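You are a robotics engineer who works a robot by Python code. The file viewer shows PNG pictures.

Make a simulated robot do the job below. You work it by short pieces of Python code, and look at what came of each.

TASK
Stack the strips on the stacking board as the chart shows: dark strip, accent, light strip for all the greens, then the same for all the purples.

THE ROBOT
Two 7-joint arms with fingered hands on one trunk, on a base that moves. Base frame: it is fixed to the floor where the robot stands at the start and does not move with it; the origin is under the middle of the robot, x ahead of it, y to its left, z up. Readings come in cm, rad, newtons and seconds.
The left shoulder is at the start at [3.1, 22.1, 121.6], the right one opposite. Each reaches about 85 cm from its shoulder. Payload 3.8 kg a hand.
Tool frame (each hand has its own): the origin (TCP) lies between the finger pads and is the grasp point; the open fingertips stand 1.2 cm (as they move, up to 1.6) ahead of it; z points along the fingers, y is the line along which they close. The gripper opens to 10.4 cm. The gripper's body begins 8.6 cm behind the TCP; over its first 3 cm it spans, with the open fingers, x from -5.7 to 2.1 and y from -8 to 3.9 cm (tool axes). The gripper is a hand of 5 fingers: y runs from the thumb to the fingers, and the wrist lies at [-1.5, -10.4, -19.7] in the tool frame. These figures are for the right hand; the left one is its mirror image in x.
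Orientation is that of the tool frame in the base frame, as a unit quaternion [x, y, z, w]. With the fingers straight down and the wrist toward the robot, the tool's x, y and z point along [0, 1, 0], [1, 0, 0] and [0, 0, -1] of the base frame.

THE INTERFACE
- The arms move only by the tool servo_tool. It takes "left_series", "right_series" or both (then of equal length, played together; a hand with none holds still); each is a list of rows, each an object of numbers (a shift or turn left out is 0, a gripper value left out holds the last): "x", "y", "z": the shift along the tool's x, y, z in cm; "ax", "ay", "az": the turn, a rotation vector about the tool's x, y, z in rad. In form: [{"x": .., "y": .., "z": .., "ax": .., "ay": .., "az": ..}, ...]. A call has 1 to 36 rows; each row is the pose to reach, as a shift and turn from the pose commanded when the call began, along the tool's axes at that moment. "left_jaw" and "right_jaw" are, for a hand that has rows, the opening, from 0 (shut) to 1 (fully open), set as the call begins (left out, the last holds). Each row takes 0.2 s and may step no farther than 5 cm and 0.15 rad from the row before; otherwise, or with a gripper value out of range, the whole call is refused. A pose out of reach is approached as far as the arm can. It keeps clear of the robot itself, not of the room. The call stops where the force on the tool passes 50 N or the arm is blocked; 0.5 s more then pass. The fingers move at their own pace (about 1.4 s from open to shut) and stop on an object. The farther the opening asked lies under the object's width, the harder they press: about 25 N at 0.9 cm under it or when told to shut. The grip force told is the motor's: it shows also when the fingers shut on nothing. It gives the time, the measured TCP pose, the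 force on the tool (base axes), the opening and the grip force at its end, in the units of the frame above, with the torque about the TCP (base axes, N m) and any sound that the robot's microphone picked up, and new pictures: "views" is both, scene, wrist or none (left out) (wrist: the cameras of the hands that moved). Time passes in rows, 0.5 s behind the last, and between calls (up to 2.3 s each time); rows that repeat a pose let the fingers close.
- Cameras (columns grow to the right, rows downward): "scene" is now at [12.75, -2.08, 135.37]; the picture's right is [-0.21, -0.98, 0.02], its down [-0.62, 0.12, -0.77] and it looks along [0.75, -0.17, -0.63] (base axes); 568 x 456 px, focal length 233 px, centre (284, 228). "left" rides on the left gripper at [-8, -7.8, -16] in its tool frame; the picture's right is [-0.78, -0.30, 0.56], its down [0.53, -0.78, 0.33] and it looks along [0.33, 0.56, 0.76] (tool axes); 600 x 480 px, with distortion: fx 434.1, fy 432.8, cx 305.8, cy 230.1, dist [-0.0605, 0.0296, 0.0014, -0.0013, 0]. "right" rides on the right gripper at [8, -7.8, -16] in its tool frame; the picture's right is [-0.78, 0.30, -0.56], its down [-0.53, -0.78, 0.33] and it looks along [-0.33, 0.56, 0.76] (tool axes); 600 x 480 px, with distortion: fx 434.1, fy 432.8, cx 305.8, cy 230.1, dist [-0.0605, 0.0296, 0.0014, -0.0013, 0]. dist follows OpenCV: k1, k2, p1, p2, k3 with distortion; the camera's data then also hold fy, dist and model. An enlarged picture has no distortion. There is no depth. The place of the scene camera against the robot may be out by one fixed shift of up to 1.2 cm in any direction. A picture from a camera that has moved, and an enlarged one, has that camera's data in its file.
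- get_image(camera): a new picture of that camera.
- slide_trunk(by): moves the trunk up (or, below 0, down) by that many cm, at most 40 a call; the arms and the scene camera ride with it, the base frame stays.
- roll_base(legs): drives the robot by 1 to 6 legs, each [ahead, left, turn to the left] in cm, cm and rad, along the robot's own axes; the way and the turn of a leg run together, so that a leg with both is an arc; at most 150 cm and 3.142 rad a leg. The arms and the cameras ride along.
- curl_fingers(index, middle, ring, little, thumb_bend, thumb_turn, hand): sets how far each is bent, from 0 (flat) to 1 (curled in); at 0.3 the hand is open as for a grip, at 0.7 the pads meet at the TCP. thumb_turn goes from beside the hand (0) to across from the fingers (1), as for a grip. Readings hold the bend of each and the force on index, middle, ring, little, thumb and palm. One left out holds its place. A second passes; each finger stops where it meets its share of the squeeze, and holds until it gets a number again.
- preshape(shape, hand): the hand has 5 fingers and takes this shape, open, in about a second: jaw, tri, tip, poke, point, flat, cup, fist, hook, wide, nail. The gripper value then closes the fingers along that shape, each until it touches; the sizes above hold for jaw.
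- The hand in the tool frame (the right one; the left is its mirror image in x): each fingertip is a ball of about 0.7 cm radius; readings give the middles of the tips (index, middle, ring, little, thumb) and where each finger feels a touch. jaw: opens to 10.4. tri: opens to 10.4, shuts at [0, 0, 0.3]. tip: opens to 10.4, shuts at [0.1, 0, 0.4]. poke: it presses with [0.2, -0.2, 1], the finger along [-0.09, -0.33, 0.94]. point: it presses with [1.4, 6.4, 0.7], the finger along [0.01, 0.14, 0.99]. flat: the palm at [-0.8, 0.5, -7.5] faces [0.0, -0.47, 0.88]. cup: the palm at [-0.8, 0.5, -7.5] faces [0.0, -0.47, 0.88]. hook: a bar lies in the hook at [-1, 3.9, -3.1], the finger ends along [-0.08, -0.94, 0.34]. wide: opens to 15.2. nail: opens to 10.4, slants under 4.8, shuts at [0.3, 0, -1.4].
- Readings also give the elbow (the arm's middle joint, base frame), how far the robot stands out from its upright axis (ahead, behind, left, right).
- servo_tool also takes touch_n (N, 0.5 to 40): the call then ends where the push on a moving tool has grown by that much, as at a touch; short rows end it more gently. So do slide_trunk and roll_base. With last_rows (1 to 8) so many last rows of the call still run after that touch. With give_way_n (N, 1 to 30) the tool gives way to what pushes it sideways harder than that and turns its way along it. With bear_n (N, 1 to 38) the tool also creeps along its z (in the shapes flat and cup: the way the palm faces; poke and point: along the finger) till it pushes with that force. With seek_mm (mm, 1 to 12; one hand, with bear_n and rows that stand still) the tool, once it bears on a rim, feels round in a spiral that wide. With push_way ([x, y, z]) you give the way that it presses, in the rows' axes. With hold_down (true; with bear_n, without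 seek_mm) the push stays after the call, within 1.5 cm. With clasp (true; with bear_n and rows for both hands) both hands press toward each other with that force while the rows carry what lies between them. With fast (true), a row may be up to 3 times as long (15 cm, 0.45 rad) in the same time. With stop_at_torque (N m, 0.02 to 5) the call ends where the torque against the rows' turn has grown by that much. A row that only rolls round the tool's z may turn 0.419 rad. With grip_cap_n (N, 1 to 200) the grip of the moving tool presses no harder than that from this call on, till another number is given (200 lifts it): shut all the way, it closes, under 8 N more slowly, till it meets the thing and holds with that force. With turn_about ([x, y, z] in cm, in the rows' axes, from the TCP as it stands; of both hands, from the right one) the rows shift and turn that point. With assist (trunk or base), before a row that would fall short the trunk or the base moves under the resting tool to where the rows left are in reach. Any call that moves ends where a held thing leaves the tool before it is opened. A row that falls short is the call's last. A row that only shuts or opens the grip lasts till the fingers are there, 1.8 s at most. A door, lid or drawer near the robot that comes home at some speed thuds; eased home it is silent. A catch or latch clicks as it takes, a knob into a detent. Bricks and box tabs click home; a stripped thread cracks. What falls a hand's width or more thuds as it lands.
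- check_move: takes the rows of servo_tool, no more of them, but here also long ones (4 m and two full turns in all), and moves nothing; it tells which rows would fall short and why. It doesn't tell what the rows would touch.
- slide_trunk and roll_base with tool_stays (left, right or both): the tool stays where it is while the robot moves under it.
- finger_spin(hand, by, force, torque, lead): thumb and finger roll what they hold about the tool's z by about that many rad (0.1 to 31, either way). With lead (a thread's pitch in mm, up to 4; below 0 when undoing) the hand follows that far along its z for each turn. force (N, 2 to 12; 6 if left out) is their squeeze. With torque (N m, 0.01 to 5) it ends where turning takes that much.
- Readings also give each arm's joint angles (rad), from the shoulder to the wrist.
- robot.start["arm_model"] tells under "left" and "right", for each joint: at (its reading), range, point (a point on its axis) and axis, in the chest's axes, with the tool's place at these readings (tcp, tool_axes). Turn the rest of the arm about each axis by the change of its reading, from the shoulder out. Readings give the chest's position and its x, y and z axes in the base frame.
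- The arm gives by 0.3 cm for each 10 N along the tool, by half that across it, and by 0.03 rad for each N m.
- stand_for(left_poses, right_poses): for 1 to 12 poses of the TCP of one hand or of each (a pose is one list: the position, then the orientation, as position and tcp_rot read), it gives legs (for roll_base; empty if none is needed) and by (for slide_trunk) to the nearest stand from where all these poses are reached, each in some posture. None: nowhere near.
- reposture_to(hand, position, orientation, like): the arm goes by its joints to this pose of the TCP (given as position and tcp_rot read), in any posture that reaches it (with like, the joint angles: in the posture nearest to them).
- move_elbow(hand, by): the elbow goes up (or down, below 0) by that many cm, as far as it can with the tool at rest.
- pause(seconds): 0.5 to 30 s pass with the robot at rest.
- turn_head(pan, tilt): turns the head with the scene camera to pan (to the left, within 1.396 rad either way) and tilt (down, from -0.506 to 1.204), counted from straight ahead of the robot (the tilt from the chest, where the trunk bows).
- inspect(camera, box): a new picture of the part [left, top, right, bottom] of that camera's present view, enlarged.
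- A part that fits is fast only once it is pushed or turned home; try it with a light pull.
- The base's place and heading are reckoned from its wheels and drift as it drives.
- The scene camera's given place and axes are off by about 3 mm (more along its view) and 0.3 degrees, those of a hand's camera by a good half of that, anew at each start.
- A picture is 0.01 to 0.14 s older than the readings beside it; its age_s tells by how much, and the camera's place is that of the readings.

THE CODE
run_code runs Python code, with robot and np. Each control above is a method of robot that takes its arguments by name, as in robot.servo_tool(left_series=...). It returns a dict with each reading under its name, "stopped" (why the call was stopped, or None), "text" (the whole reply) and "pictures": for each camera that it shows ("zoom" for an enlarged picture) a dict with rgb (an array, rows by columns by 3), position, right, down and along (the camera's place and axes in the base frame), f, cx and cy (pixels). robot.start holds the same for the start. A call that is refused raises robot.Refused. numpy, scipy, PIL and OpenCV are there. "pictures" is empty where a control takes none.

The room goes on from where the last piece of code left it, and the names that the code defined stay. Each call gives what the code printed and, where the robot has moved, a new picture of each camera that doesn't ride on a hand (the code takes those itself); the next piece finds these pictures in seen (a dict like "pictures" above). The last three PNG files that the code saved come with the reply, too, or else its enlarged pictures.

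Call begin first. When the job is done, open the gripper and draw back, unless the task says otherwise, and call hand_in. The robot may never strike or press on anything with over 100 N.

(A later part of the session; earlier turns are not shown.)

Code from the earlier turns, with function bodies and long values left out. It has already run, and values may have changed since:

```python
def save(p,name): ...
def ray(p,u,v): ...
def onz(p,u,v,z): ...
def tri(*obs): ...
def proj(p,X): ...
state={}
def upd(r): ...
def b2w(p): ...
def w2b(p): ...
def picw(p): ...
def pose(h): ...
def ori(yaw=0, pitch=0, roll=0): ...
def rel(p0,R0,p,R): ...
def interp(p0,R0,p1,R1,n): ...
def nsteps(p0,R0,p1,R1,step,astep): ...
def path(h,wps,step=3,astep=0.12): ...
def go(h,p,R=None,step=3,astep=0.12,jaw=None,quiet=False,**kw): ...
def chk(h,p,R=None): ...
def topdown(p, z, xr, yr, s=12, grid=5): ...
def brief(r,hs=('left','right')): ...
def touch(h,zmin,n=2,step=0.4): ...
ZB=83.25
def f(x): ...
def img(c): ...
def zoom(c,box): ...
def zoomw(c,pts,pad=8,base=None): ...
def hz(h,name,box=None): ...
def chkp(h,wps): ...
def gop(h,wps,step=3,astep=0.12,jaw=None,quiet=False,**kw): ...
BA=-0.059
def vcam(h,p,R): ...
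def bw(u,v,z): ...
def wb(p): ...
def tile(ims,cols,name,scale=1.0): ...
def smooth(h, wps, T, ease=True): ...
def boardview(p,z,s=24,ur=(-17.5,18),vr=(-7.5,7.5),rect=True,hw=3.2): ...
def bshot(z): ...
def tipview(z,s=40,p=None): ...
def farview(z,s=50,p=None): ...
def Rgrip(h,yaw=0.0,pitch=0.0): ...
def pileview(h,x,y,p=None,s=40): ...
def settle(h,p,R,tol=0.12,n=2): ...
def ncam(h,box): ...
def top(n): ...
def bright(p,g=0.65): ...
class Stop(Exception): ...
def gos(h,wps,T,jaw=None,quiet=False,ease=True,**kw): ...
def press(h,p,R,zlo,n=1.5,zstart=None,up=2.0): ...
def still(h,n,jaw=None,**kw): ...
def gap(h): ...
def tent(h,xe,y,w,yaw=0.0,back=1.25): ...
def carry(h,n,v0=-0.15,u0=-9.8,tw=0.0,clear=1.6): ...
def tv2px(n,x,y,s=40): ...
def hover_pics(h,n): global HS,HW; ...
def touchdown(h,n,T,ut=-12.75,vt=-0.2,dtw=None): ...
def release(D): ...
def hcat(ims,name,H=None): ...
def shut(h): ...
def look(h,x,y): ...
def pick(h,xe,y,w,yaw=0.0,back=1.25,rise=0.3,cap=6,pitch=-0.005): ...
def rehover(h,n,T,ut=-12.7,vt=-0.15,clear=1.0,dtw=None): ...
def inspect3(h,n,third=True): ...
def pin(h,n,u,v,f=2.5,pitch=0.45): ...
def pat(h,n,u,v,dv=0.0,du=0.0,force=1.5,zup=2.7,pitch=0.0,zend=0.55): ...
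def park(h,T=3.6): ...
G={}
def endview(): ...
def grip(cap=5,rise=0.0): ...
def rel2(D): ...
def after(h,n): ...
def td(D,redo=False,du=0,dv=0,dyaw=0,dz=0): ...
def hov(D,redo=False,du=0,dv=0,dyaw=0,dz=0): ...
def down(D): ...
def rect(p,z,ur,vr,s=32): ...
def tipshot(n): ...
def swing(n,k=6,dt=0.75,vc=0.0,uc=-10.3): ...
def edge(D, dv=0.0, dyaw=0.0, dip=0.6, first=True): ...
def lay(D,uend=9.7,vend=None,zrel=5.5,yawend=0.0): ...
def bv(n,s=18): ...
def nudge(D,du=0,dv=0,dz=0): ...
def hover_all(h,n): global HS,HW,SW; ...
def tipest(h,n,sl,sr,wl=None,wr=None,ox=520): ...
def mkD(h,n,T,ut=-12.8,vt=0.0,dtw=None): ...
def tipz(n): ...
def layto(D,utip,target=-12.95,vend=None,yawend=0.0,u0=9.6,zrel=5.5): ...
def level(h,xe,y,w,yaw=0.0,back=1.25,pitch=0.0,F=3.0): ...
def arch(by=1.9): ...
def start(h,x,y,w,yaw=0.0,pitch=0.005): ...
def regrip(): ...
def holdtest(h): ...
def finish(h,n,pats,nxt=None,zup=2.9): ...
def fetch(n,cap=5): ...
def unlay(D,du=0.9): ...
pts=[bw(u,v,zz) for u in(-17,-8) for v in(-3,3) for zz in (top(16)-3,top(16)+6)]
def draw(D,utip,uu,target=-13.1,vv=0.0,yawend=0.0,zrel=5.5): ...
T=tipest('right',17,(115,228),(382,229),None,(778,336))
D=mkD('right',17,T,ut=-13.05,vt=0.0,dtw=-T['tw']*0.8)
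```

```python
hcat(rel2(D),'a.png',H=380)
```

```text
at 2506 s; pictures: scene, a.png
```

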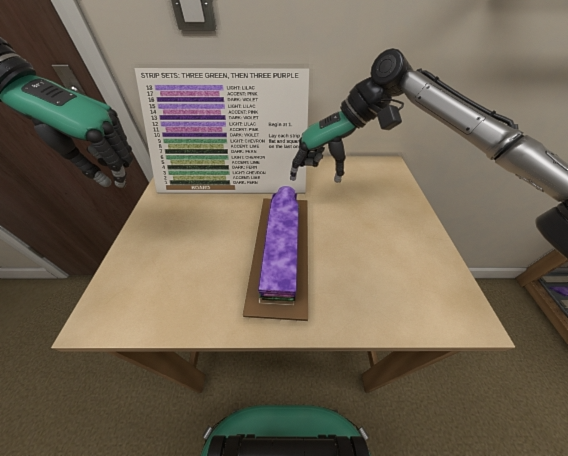

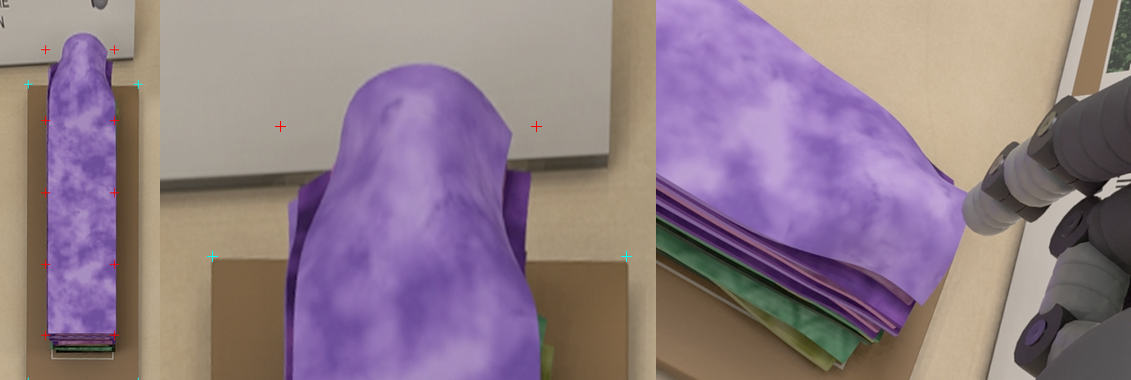

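```python
gos('left',[(bw(10,22,99),Rgrip('left',BA,0.0)),(bw(13,17,93),Rgrip('left',BA,0.3))],4.0,quiet=True)
pf=[bw(u,v,zz) for u in(5,14) for v in(-3.3,3.3) for zz in (top(12),top(18)+3)]
a=zoomw('left',pf,pad=5); b=zoomw('right',pf,pad=5)
hcat([a,b],'a.png',H=500)
```

```text
at 2511 s; pictures: scene, a.png
```

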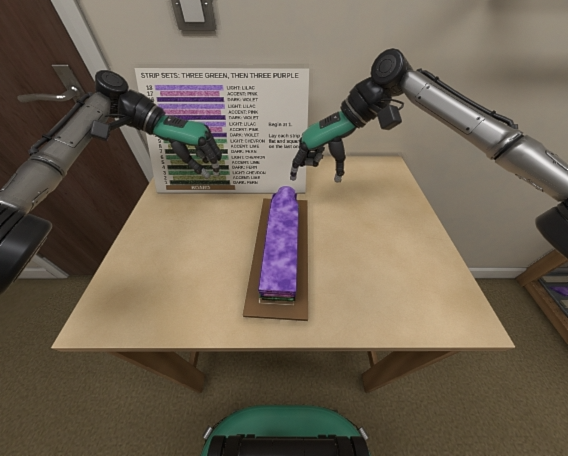

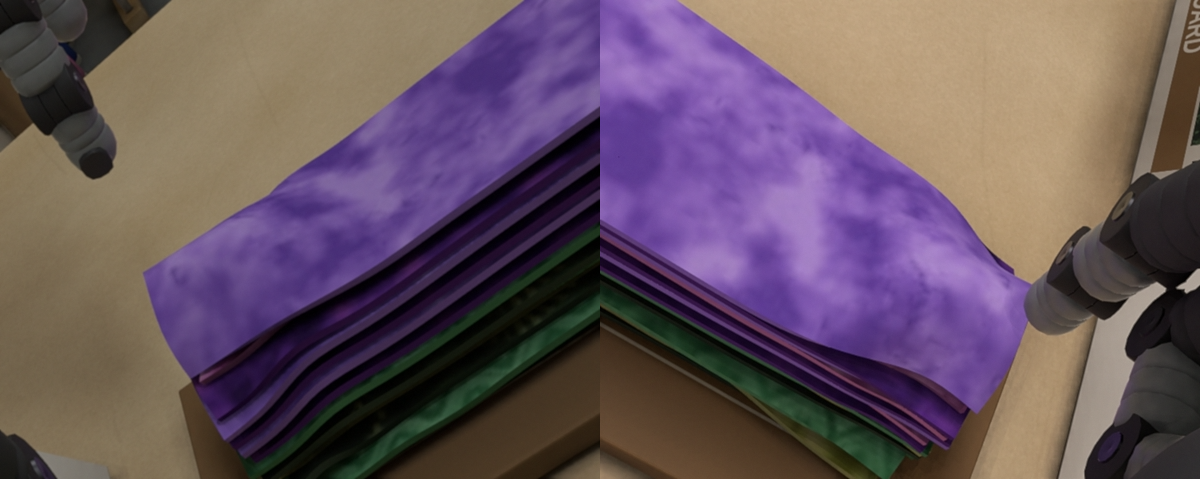

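```python
h='right'; shut(h)
for u,v,dv in [(7.2,-0.2,-0.1),(8.8,-0.2,-0.2),(10.2,-0.2,-0.3)]: pat(h,18,u,v,dv=dv,zup=3.8,zend=0.45)
gos(h,[(bw(13,-7,top(18)+5.5),Rgrip(h,BA))],1.8,quiet=True)
hcat([farview(top(18),s=33),zoomw('left',pf,pad=5),zoomw('right',pf,pad=5)],'a.png',H=400)
```

```text
pat [ 7.18 -0.38 89.05] over top 0.58 False
pat [ 8.69 -0.26 88.85] over top 0.38 False
pat [10.21 -0.26 89.17] over top 0.70 True
at 2536 s; pictures: scene, a.png
```

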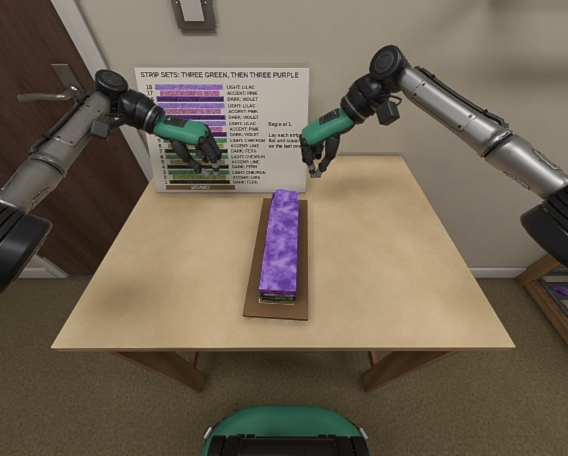

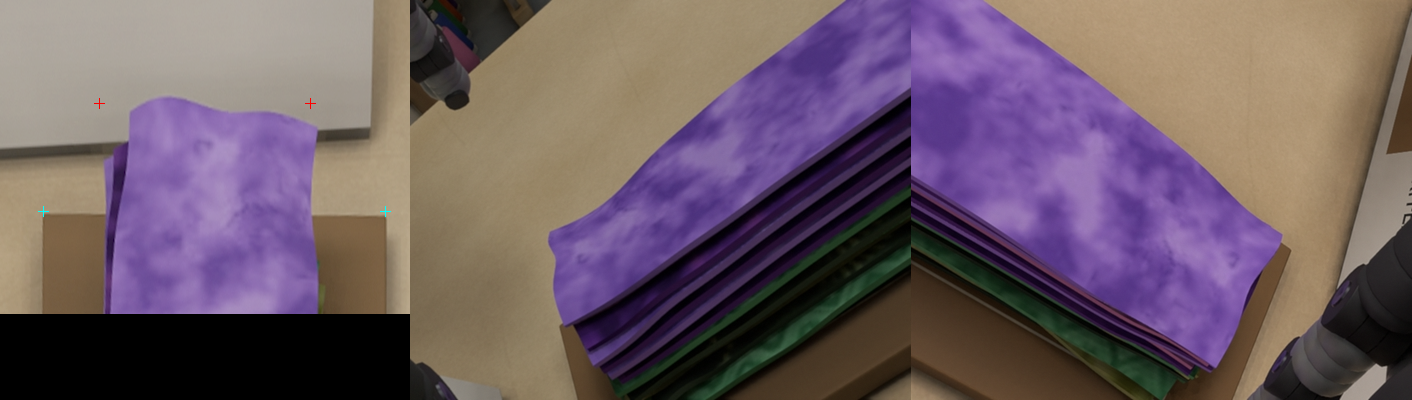

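```python
for u,v,dv in [(11.2,1.0,0.7),(12.3,1.0,0.7)]: pat(h,18,u,v,dv=dv,zup=3.0,zend=0.4)
gos(h,[(bw(13,-7,top(18)+5.5),Rgrip(h,BA))],1.8,quiet=True)
hcat([farview(top(18),s=33),zoomw('left',pf,pad=5),zoomw('right',pf,pad=5)],'a.png',H=400)
```

```text
pat [11.19  0.98 88.85] over top 0.38 False
pat [12.27  1.11 88.97] over top 0.50 False
at 2550 s; pictures: scene, a.png
```

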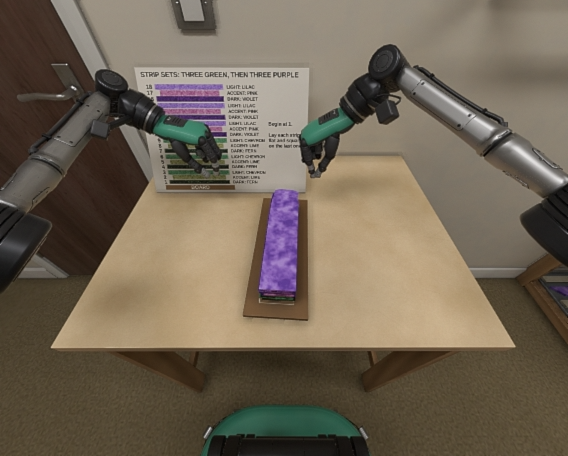

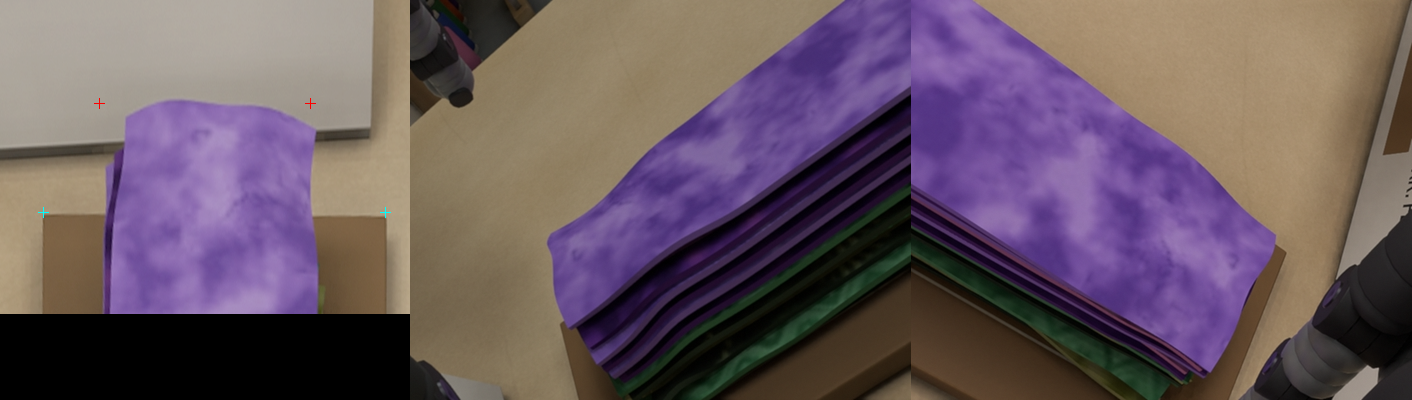

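```python
gos('right',[(bw(8,-14,100),Rgrip('right',BA))],2.4,quiet=True)
gos('left',[(bw(4,18,94),Rgrip('left',BA,0.3)),(bw(0,18,90),Rgrip('left',BA,0.65))],3.6,quiet=True)
allp=[bw(u,v,zz) for u in(-15,15) for v in(-3.5,3.5) for zz in (ZB,top(18))]
side=zoomw('left',[bw(u,v,zz) for u in(-14,-4) for v in(-3.5,3.5) for zz in (ZB,top(18))],pad=5)
near=zoomw('scene',[bw(u,v,zz) for u in(-15,-11) for v in(-4,4) for zz in (ZB,top(18))],pad=2)
ch=robot.inspect(camera='scene',box=[130,62,316,200])['pictures']['zoom']
hcat([bv(18),near,side],'a.png',H=480)
hcat([ch],'b.png',H=480)
```

```text
at 2556 s; pictures: scene, a.png, b.png
```

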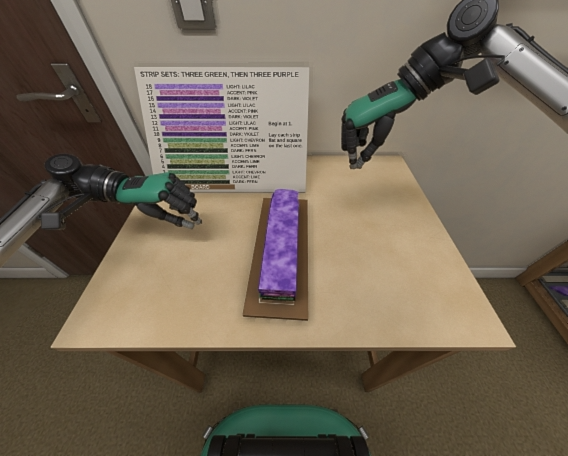

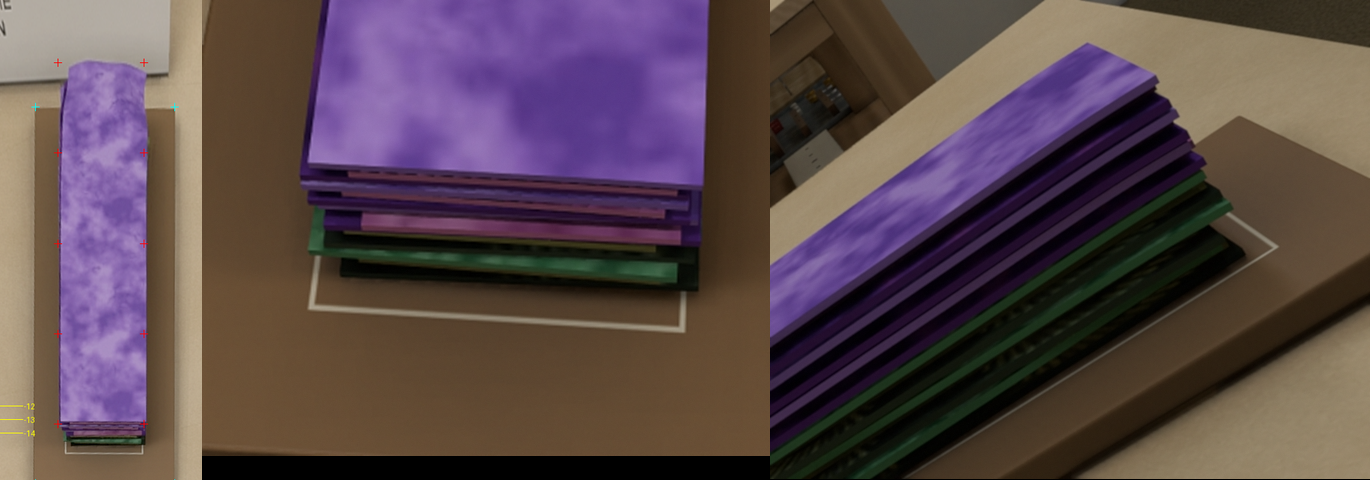

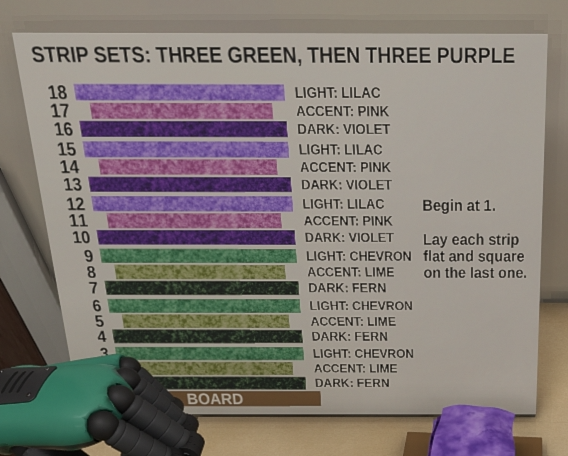

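```python
gos('left',[(bw(0,21,96),Rgrip('left',BA,0.3)),(np.array([50.0,30.0,104.0]),Rgrip('left',BA,0.0))],4.0,quiet=True)
gos('right',[(np.array([50.0,-30.0,104.0]),Rgrip('right',0.0,0.0))],4.0,quiet=True)
still('left',4,1.0,grip_cap_n=200); still('right',4,1.0,grip_cap_n=200)
r=upd(robot.pause(seconds=5))
print(pose('left')[0],pose('right')[0],state['left_grip_width'],state['right_grip_width'])
hcat([bv(18),zoomw('scene',allp,pad=5)],'a.png',H=480)
```

```text
[ 49.86464395  29.85231455 104.21      ] [ 50.1215465  -29.93428429 103.91      ] 10.18 9.7
at 2579 s; pictures: scene, a.png
```

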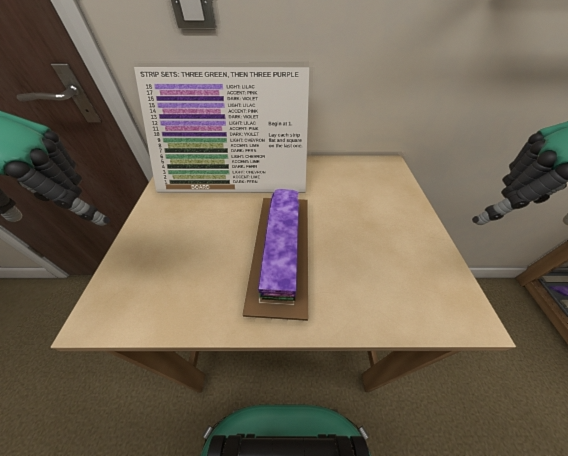

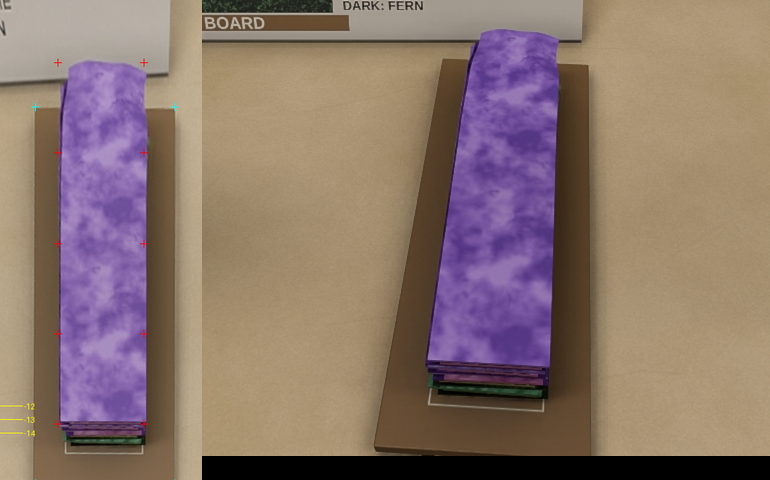

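Request:
hand_in()

```text
Handed in.
```

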